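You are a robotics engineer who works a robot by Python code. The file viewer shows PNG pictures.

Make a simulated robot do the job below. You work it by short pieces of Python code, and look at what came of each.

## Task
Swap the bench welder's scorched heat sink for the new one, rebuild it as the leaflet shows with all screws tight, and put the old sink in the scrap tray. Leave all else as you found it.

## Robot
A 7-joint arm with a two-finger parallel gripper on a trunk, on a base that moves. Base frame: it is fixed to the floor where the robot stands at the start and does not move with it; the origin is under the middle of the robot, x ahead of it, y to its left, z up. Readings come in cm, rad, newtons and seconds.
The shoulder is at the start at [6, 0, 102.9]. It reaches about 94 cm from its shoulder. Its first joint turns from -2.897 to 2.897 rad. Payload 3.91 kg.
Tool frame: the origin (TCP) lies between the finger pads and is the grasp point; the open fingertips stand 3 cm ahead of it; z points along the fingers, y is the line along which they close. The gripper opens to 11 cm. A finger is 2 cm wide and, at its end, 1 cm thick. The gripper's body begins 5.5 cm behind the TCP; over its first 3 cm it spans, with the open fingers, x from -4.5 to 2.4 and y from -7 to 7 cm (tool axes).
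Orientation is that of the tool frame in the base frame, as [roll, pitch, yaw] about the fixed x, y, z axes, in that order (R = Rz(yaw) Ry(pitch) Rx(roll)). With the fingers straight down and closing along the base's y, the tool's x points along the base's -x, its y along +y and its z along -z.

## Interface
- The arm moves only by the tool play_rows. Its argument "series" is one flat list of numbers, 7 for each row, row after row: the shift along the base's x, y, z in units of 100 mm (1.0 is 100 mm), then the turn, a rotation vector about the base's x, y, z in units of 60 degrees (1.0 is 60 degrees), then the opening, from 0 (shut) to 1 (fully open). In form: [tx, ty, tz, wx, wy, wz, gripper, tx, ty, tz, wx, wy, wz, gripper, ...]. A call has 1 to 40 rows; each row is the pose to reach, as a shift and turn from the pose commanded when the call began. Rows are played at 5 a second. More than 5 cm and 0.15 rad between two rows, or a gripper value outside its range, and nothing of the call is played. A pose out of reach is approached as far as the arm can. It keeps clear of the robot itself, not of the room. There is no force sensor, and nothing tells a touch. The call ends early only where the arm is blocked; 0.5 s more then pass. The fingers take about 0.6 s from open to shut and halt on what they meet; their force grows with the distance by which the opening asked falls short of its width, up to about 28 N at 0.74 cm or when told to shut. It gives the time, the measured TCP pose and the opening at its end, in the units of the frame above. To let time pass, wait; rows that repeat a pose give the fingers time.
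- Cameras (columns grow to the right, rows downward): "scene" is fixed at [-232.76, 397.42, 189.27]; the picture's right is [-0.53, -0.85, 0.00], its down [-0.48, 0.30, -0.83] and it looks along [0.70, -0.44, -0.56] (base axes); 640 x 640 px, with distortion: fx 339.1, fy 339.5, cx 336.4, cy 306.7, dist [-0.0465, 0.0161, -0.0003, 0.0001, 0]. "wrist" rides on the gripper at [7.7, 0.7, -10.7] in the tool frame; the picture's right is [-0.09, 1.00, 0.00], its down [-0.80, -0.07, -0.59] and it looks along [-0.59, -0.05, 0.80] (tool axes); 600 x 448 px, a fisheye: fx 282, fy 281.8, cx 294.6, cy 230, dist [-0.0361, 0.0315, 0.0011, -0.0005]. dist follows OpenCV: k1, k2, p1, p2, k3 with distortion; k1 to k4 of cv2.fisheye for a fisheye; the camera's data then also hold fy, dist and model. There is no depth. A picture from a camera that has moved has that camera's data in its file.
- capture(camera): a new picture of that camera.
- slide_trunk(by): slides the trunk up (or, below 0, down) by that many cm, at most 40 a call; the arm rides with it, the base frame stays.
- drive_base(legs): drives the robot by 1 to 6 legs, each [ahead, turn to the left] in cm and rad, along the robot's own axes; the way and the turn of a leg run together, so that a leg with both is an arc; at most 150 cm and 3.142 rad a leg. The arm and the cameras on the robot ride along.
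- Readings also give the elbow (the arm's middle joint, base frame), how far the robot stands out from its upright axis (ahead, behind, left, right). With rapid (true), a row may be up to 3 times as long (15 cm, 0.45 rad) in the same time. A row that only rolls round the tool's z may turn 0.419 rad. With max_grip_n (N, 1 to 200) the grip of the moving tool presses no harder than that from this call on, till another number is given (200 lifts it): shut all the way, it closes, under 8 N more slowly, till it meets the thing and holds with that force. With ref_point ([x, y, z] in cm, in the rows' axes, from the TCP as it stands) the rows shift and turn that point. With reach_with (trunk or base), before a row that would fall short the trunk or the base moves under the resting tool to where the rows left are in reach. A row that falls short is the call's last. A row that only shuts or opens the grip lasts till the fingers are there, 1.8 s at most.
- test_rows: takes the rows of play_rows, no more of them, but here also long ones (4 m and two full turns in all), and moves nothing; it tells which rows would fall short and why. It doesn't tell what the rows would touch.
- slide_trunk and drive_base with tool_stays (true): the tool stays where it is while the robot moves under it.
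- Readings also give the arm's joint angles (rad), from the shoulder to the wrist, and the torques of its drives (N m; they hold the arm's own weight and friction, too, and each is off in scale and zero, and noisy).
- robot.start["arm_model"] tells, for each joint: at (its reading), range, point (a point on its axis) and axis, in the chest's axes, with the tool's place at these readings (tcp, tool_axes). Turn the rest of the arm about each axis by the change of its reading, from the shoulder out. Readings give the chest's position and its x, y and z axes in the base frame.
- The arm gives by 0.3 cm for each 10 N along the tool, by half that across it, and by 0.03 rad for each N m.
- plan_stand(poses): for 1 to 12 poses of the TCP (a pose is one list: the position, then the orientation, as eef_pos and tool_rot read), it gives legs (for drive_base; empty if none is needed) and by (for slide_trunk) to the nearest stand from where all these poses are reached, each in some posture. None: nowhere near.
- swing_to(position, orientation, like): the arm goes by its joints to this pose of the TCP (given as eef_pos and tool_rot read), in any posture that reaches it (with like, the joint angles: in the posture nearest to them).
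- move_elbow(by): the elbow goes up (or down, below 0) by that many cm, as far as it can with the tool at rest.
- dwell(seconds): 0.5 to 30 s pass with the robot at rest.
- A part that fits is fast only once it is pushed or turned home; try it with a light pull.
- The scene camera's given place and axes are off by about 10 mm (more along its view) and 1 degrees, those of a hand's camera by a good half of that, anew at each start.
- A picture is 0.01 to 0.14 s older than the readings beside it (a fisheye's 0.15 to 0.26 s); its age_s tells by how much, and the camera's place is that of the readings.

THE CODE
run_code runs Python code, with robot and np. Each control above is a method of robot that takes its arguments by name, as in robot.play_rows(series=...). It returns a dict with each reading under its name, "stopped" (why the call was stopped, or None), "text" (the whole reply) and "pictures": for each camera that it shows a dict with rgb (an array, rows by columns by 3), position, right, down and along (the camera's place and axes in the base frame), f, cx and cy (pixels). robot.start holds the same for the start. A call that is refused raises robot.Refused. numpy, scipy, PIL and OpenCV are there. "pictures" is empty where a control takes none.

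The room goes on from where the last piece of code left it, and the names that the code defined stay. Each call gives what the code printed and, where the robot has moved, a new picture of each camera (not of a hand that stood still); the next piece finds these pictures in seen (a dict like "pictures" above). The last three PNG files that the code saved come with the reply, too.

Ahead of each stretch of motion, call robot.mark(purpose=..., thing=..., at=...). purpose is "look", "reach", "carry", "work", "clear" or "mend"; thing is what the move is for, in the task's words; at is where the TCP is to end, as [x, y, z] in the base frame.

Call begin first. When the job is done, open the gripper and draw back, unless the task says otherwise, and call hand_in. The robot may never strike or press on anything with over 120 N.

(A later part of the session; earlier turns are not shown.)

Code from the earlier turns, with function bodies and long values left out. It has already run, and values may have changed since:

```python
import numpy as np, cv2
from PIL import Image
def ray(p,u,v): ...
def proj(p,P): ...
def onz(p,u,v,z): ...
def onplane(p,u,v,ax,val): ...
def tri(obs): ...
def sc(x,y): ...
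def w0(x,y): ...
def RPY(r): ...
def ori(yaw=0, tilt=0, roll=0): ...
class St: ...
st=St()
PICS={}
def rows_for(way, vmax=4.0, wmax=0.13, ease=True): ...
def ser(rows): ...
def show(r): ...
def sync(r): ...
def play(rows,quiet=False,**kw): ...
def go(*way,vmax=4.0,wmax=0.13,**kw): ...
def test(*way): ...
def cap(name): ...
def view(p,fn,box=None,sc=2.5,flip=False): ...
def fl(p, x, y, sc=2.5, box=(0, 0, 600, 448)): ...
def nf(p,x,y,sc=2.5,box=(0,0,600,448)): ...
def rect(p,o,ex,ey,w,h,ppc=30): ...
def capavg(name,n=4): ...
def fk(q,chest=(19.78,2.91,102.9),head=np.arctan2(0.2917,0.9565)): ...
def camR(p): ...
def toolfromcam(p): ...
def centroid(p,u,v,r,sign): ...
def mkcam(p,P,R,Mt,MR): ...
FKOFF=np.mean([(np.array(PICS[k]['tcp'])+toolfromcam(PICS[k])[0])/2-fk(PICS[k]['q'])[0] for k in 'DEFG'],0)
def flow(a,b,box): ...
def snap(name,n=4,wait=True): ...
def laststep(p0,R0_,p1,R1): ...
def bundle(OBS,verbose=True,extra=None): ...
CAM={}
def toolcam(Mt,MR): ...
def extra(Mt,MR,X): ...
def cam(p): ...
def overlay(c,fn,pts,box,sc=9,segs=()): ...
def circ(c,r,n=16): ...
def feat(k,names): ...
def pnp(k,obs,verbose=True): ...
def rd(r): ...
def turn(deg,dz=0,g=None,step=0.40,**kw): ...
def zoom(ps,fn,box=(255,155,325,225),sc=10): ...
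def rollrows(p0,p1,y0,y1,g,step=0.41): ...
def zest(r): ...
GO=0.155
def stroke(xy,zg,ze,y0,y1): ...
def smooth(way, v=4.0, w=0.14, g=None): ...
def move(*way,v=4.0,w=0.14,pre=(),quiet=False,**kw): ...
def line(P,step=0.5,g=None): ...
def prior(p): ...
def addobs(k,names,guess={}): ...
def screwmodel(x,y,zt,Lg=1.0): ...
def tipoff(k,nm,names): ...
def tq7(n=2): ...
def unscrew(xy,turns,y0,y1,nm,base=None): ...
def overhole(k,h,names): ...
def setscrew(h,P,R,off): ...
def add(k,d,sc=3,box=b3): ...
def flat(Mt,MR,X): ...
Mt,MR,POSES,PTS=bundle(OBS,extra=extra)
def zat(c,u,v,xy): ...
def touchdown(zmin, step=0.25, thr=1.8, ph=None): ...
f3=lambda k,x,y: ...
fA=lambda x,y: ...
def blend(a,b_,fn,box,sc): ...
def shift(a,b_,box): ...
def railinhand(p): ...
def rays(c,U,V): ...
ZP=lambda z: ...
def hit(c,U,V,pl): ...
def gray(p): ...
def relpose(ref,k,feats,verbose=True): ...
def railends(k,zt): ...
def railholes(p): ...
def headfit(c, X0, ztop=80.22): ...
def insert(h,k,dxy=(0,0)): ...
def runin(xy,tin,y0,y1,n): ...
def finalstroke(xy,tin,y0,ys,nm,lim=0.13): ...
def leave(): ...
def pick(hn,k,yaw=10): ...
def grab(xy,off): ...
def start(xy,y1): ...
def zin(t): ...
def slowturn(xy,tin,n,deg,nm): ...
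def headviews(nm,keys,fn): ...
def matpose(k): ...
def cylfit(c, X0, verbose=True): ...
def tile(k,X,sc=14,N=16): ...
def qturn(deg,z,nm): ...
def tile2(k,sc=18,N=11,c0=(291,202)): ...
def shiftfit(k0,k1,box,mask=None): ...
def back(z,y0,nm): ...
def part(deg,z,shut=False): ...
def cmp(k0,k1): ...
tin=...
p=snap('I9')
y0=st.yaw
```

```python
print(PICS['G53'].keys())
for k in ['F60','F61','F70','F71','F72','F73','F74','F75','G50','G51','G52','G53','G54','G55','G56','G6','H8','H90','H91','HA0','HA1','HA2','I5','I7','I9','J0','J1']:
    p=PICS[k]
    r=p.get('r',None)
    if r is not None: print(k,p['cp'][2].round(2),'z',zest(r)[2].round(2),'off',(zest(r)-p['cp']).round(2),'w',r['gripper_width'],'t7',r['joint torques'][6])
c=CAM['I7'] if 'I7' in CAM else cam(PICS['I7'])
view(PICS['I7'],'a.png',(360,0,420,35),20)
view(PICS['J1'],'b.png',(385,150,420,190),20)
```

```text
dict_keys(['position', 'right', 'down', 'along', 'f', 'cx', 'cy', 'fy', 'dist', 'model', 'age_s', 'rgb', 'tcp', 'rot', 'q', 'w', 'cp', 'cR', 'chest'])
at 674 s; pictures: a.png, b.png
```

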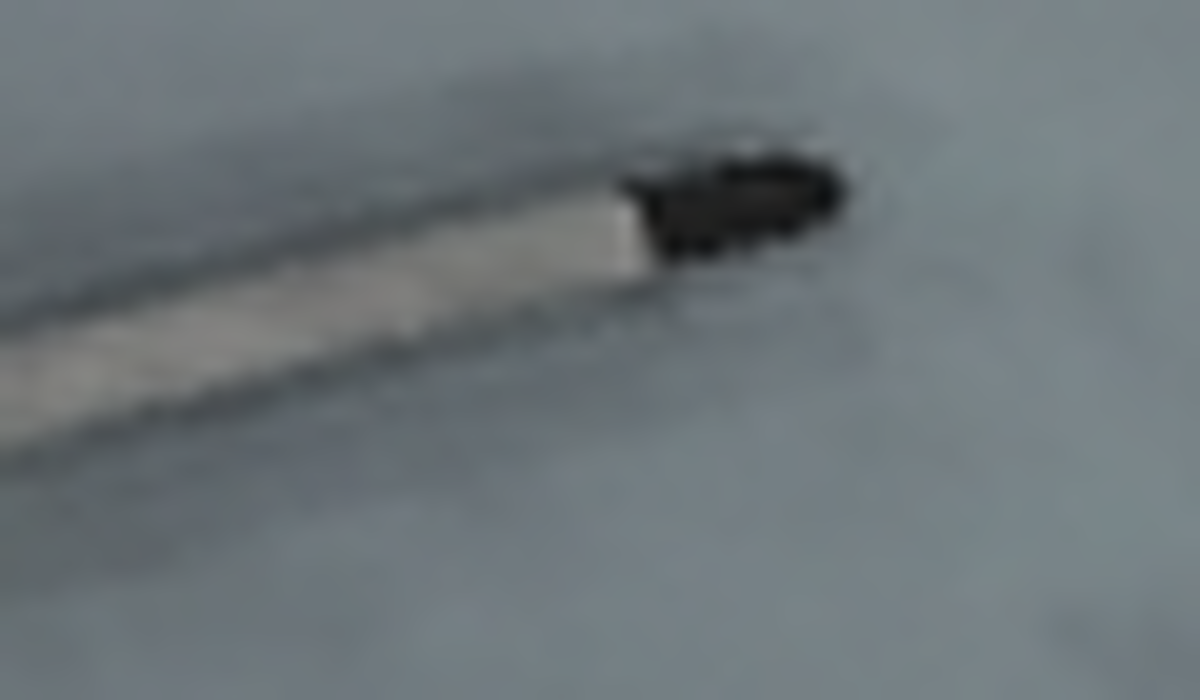

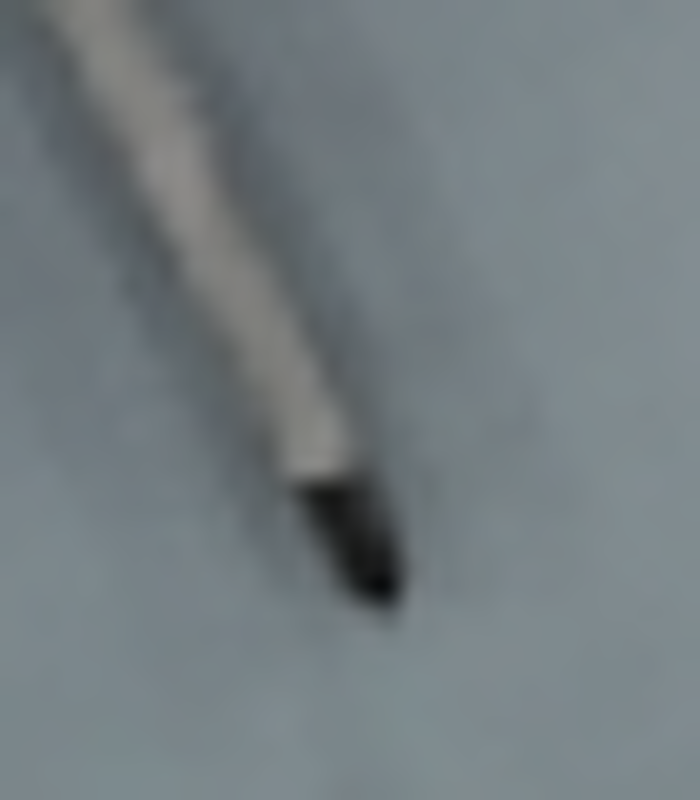

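```python
for k in ['I','J','K','F60','F61','F70','F71','F72','F73','F74','F75','G50','G51','G52','G53','G54','G55','G56','G6','H8','H90','H91','HA0','HA1','HA2','I5','I7','I9','J0','J1']:
    p=PICS[k];z=(3*(fk(p['q'])[0]+FKOFF)+np.array(p['tcp']))/4
    print(k,p['cp'][2].round(2),'z',z[2].round(2),'off',(z-p['cp']).round(2),'w',p['w'])
```

```text
I 105.68 z 105.88 off [-0.05 -0.02  0.2 ] w 0.77
J 105.68 z 105.87 off [-0.    0.01  0.19] w 0.76
K 105.83 z 105.9 off [-0.08  0.    0.07] w 0.76
F60 105.79 z 105.86 off [-0.02 -0.01  0.07] w 0.75
F61 105.78 z 105.96 off [-0.08 -0.02  0.18] w 0.75
F70 105.77 z 105.89 off [-0.06 -0.04  0.12] w 0.74
F71 105.76 z 105.89 off [-0.07 -0.23  0.13] w 0.73
F72 105.75 z 105.91 off [-0.02 -0.03  0.17] w 0.74
F73 105.74 z 105.91 off [-0.04  0.02  0.17] w 0.74
F74 105.74 z 105.96 off [-0.02  0.13  0.22] w 0.73
F75 105.74 z 105.94 off [0.02 0.02 0.2 ] w 0.72
G50 105.8 z 105.9 off [-0.08  0.02  0.1 ] w 0.76
G51 105.79 z 105.84 off [-0.07 -0.    0.05] w 0.79
G52 105.78 z 105.84 off [-0.04 -0.02  0.05] w 0.75
G53 105.78 z 105.8 off [-0.03 -0.03  0.02] w 0.76
G54 105.77 z 105.82 off [-0.02 -0.    0.05] w 0.74
G55 105.77 z 105.8 off [-0.07  0.02  0.03] w 0.74
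G56 105.77 z 105.81 off [-0.07 -0.04  0.04] w 0.72
G6 105.77 z 105.74 off [-0.25 -0.19 -0.03] w 0.73
H8 105.76 z 105.9 off [-0.02  0.04  0.14] w 0.77
H90 105.75 z 105.88 off [0.04 0.06 0.13] w 0.77
H91 105.75 z 105.89 off [0.02 0.04 0.14] w 0.77
HA0 105.75 z 105.89 off [ 0.03 -0.03  0.14] w 0.76
HA1 105.75 z 105.89 off [-0.01 -0.03  0.14] w 0.77
HA2 105.75 z 105.9 off [-0.02 -0.06  0.15] w 0.77
I5 105.83 z 105.91 off [-0.05  0.04  0.08] w 0.8
I7 105.76 z 105.9 off [-0.05  0.08  0.13] w 0.77
I9 105.73 z 105.84 off [ 0.01 -0.01  0.11] w 0.75
J0 105.73 z 105.84 off [-0.09 -0.    0.11] w 1.67
J1 105.73 z 105.88 off [-0.12 -0.    0.15] w 1.75
at 674 s; pictures: none, as the robot has not moved
```

```python
robot.mark(purpose='clear',thing='bench welder',at=[60,6,120])
move(((73.5,-7.5,111),-98,0.4),((66,0,117),-45,0.9),((60,6,120),0,1.0),pre=line(st.p+[0,0,1.2],0.6,GO))
p=snap('END')
view(p,'a.png',(130,20,470,260),5)
Image.fromarray(np.concatenate([PICS['D']['rgb'],p['rgb']],1)).resize((1800,672),Image.BICUBIC).save('b.png')
```

```text
t 677.9 pos-cmd [-0.14 -0.13 -0.01] fk-cmd [-0.032 -0.042  0.051] rot [ 0.006 -0.001  0.002] w 10.96 q7 0.073 tq [0.25, -8.21, 0.43, -7.16, 0.04, -0.06, 0.03] 
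   q [-0.052, -0.124, -0.278, 1.81, -0.03, 1.449, 0.073] elbow [24.7, 3.56, 140.83] chest z 102.9
at 678 s; pictures: scene, wrist, a.png, b.png
```

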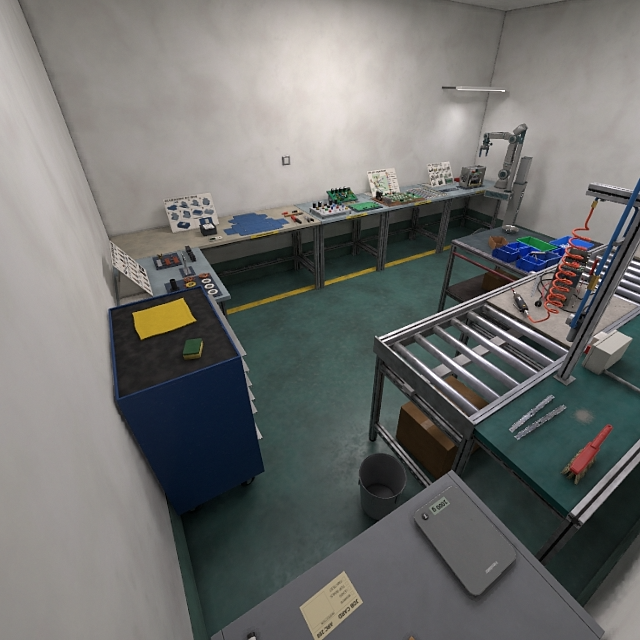

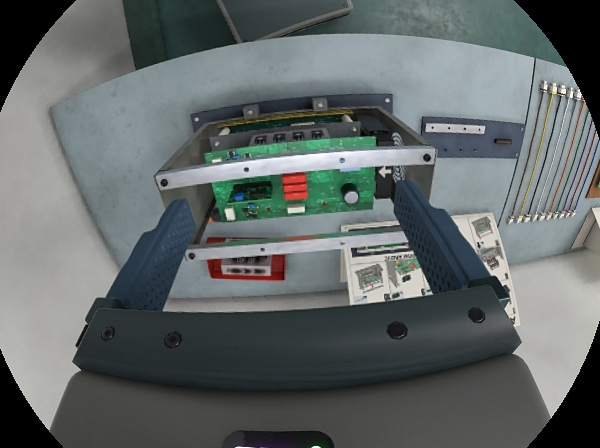

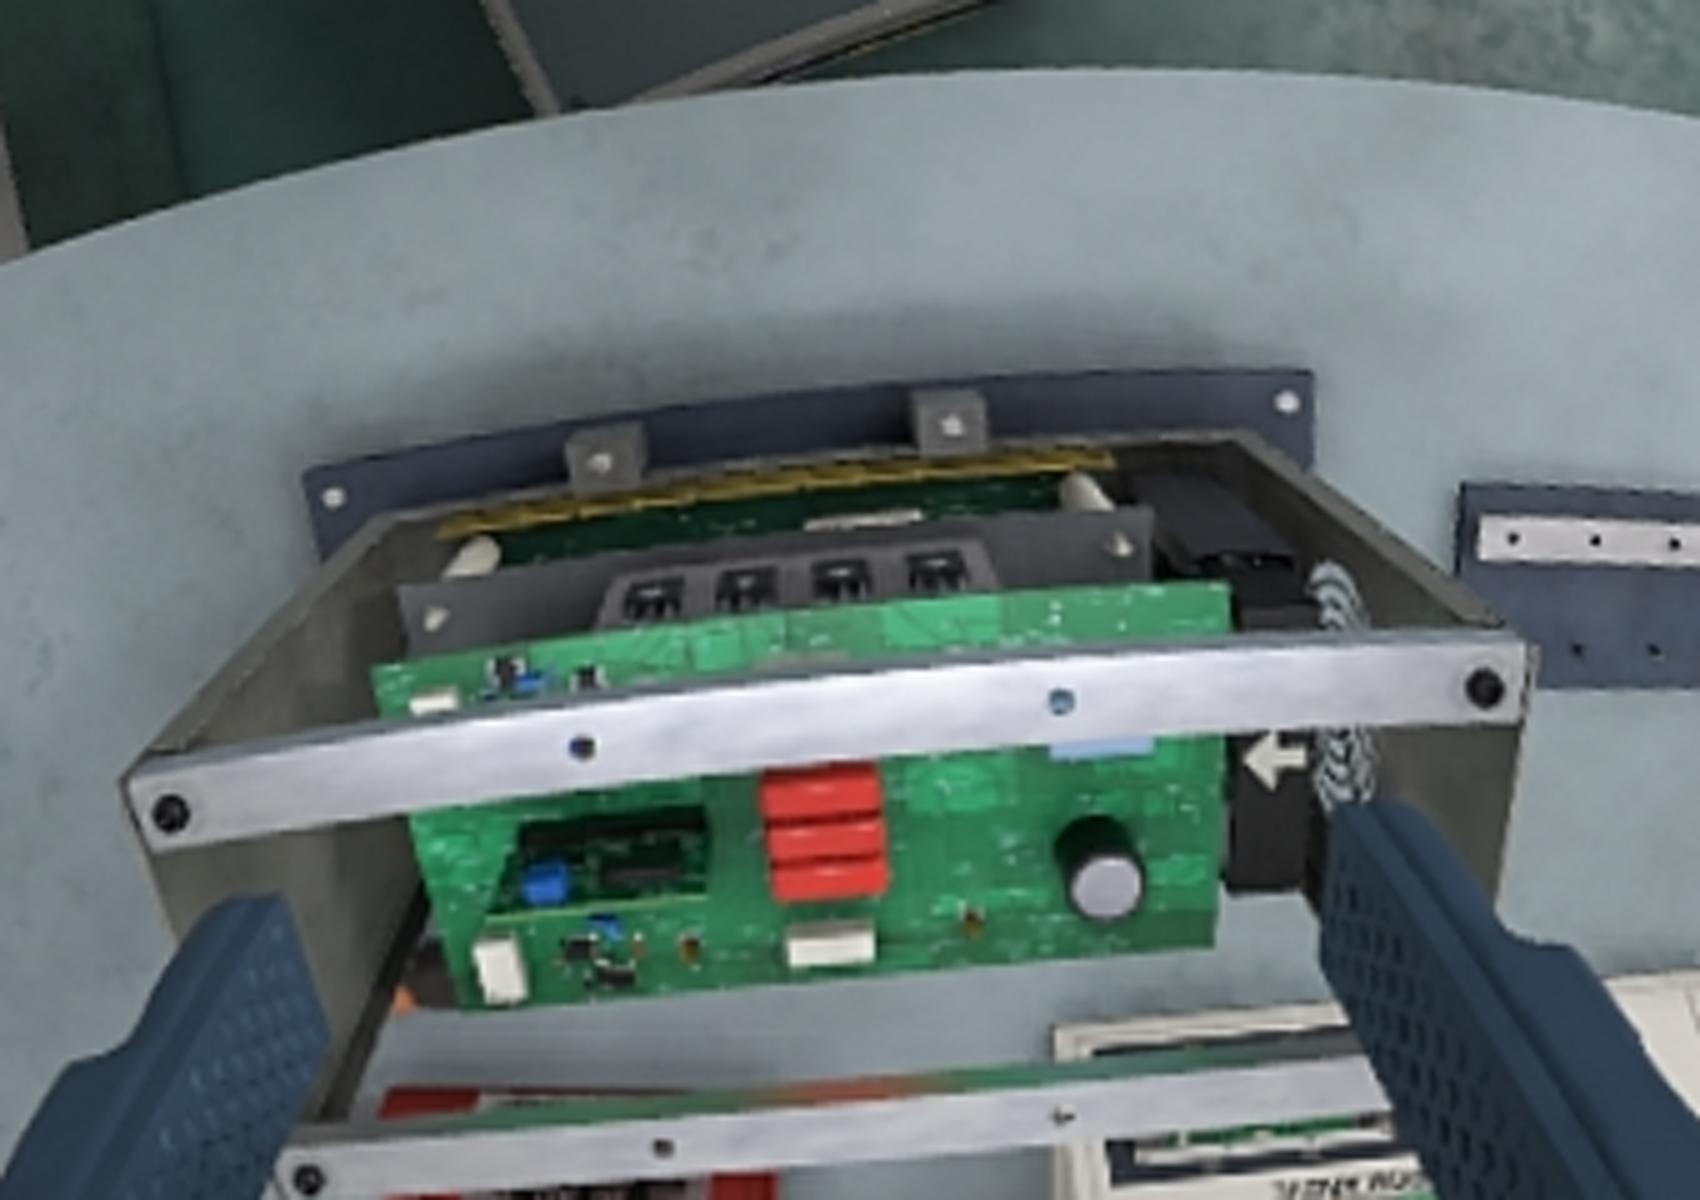

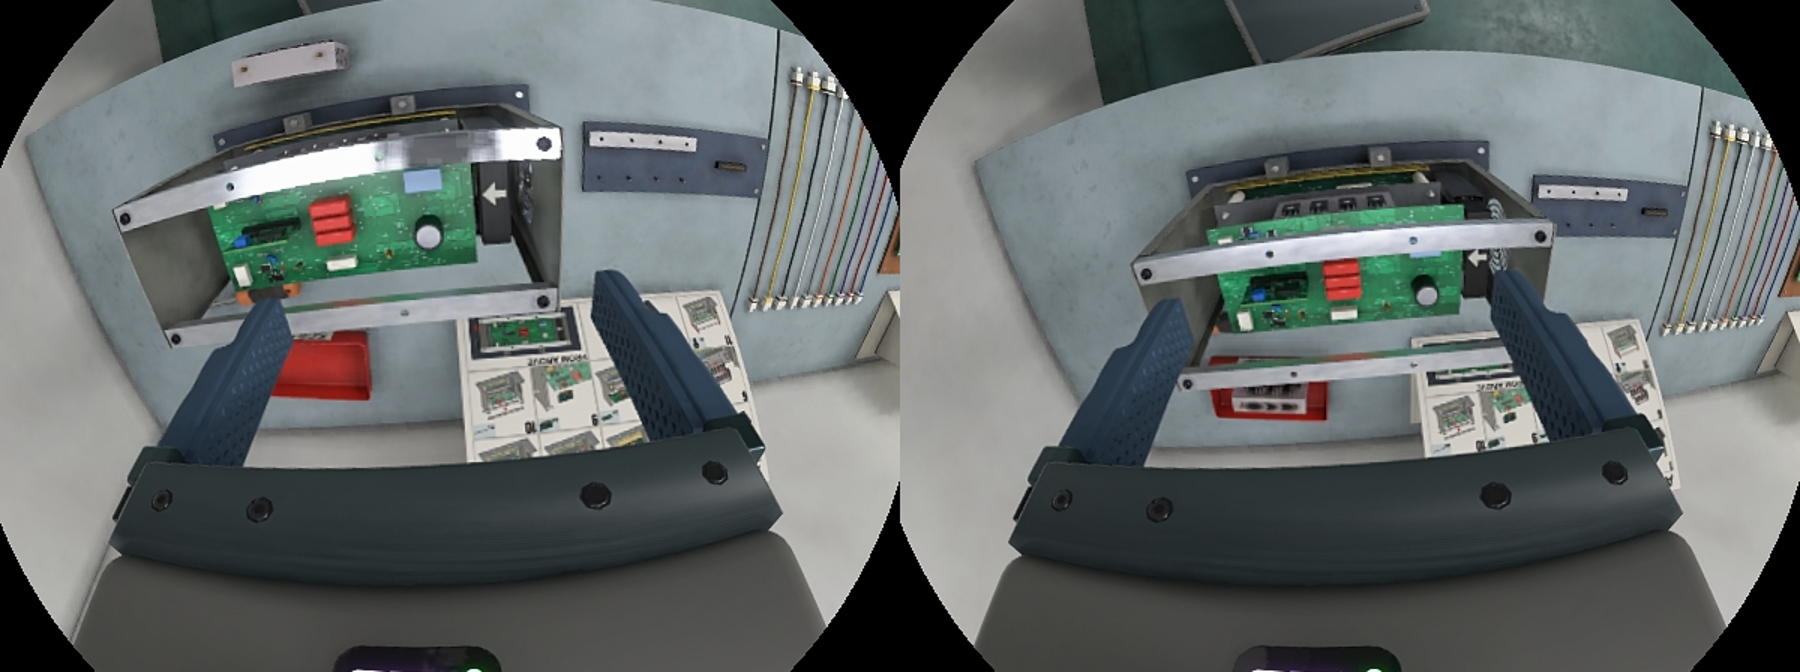

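```python
ob=feat('END',['pFL','pFR','pM1','pM2','sFL','sFR','sBR','hF1','hF2','hB1','hB2']); pnp('END',ob)
overlay(CAM['END'],'a.png',[np.array([PTS[n] for n in ['bBL','bBR','bFR','bFL','cap','sFL','sFR','sBR','hF1','hF2','hB1','hB2']])],(140,95,450,295),6,segs=[[PTS[n] for n in ['bBL','bBR','bFR','bFL','bBL']]])
view(PICS['I8'],'b.png',(40,270,120,330),12)
```

```text
END tcp [ 59.948   6.004 120.03 ] -cmd [-0.052  0.004  0.03 ] [ 0.005 -0.001  0.002] res {'pFL': [0.9, 0.3], 'pFR': [0.4, -0.1], 'pM1': [-2.3, -0.4], 'pM2': [-2.5, -0.3], 'sFL': [0.5, 0.2], 'sFR': [-0.1, -0.3], 'sBR': [-0.0, -0.1], 'hF1': [-0.3, 0.4], 'hF2': [-0.3, -0.0], 'hB1': [0.4, -0.1], 'hB2': [0.1, 0.4]}
at 678 s; pictures: a.png, b.png
```

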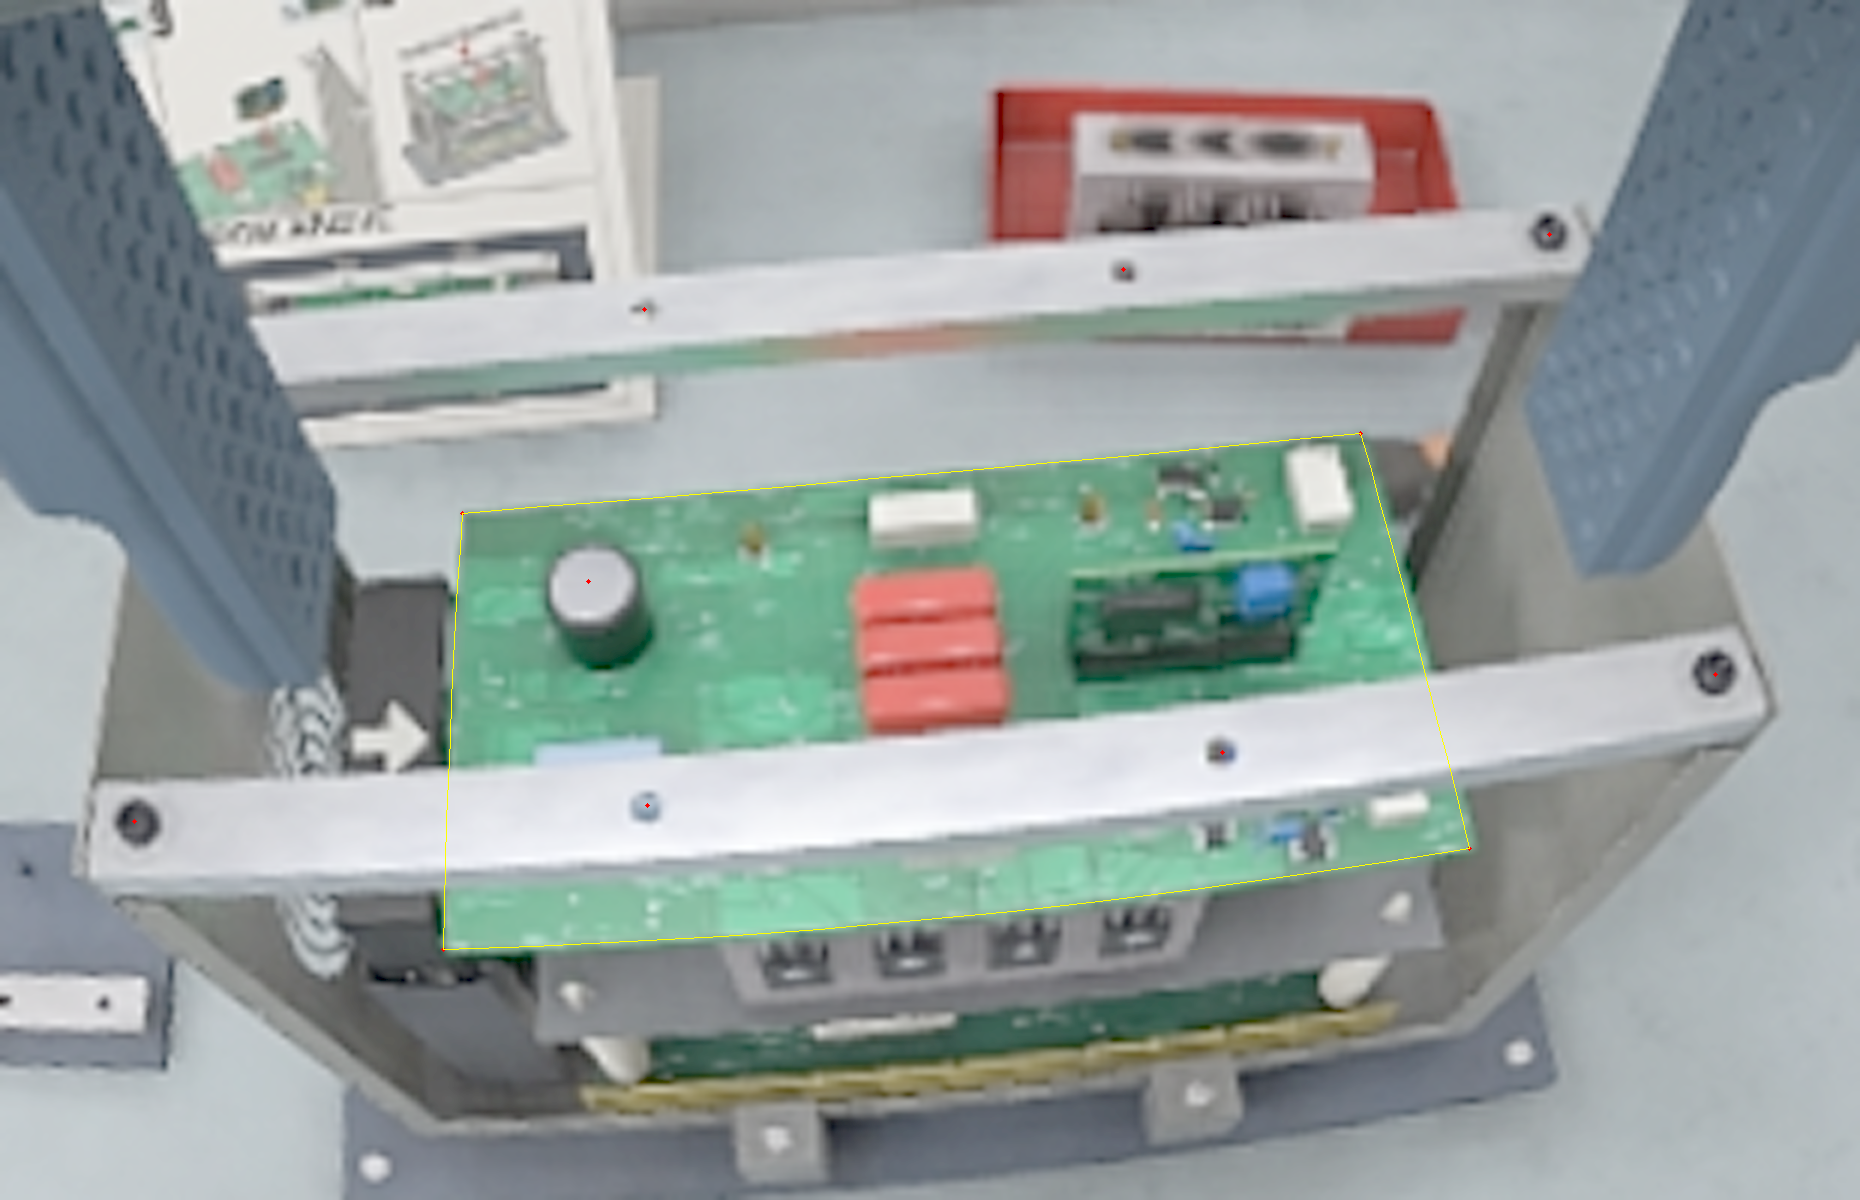

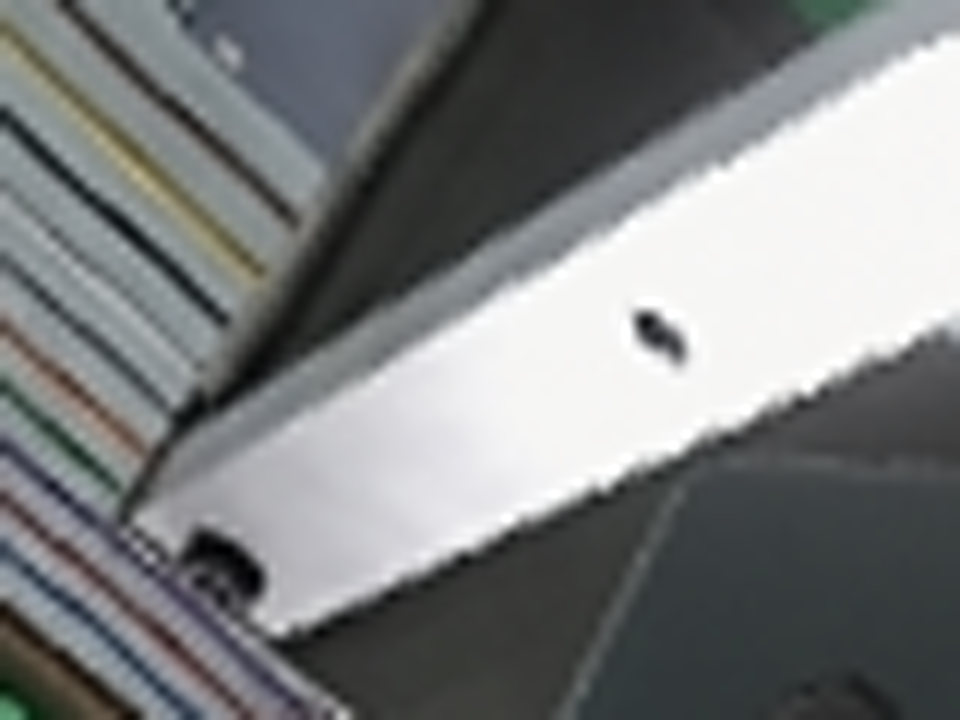

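Request:
hand_in()

```text
Handed in.
```

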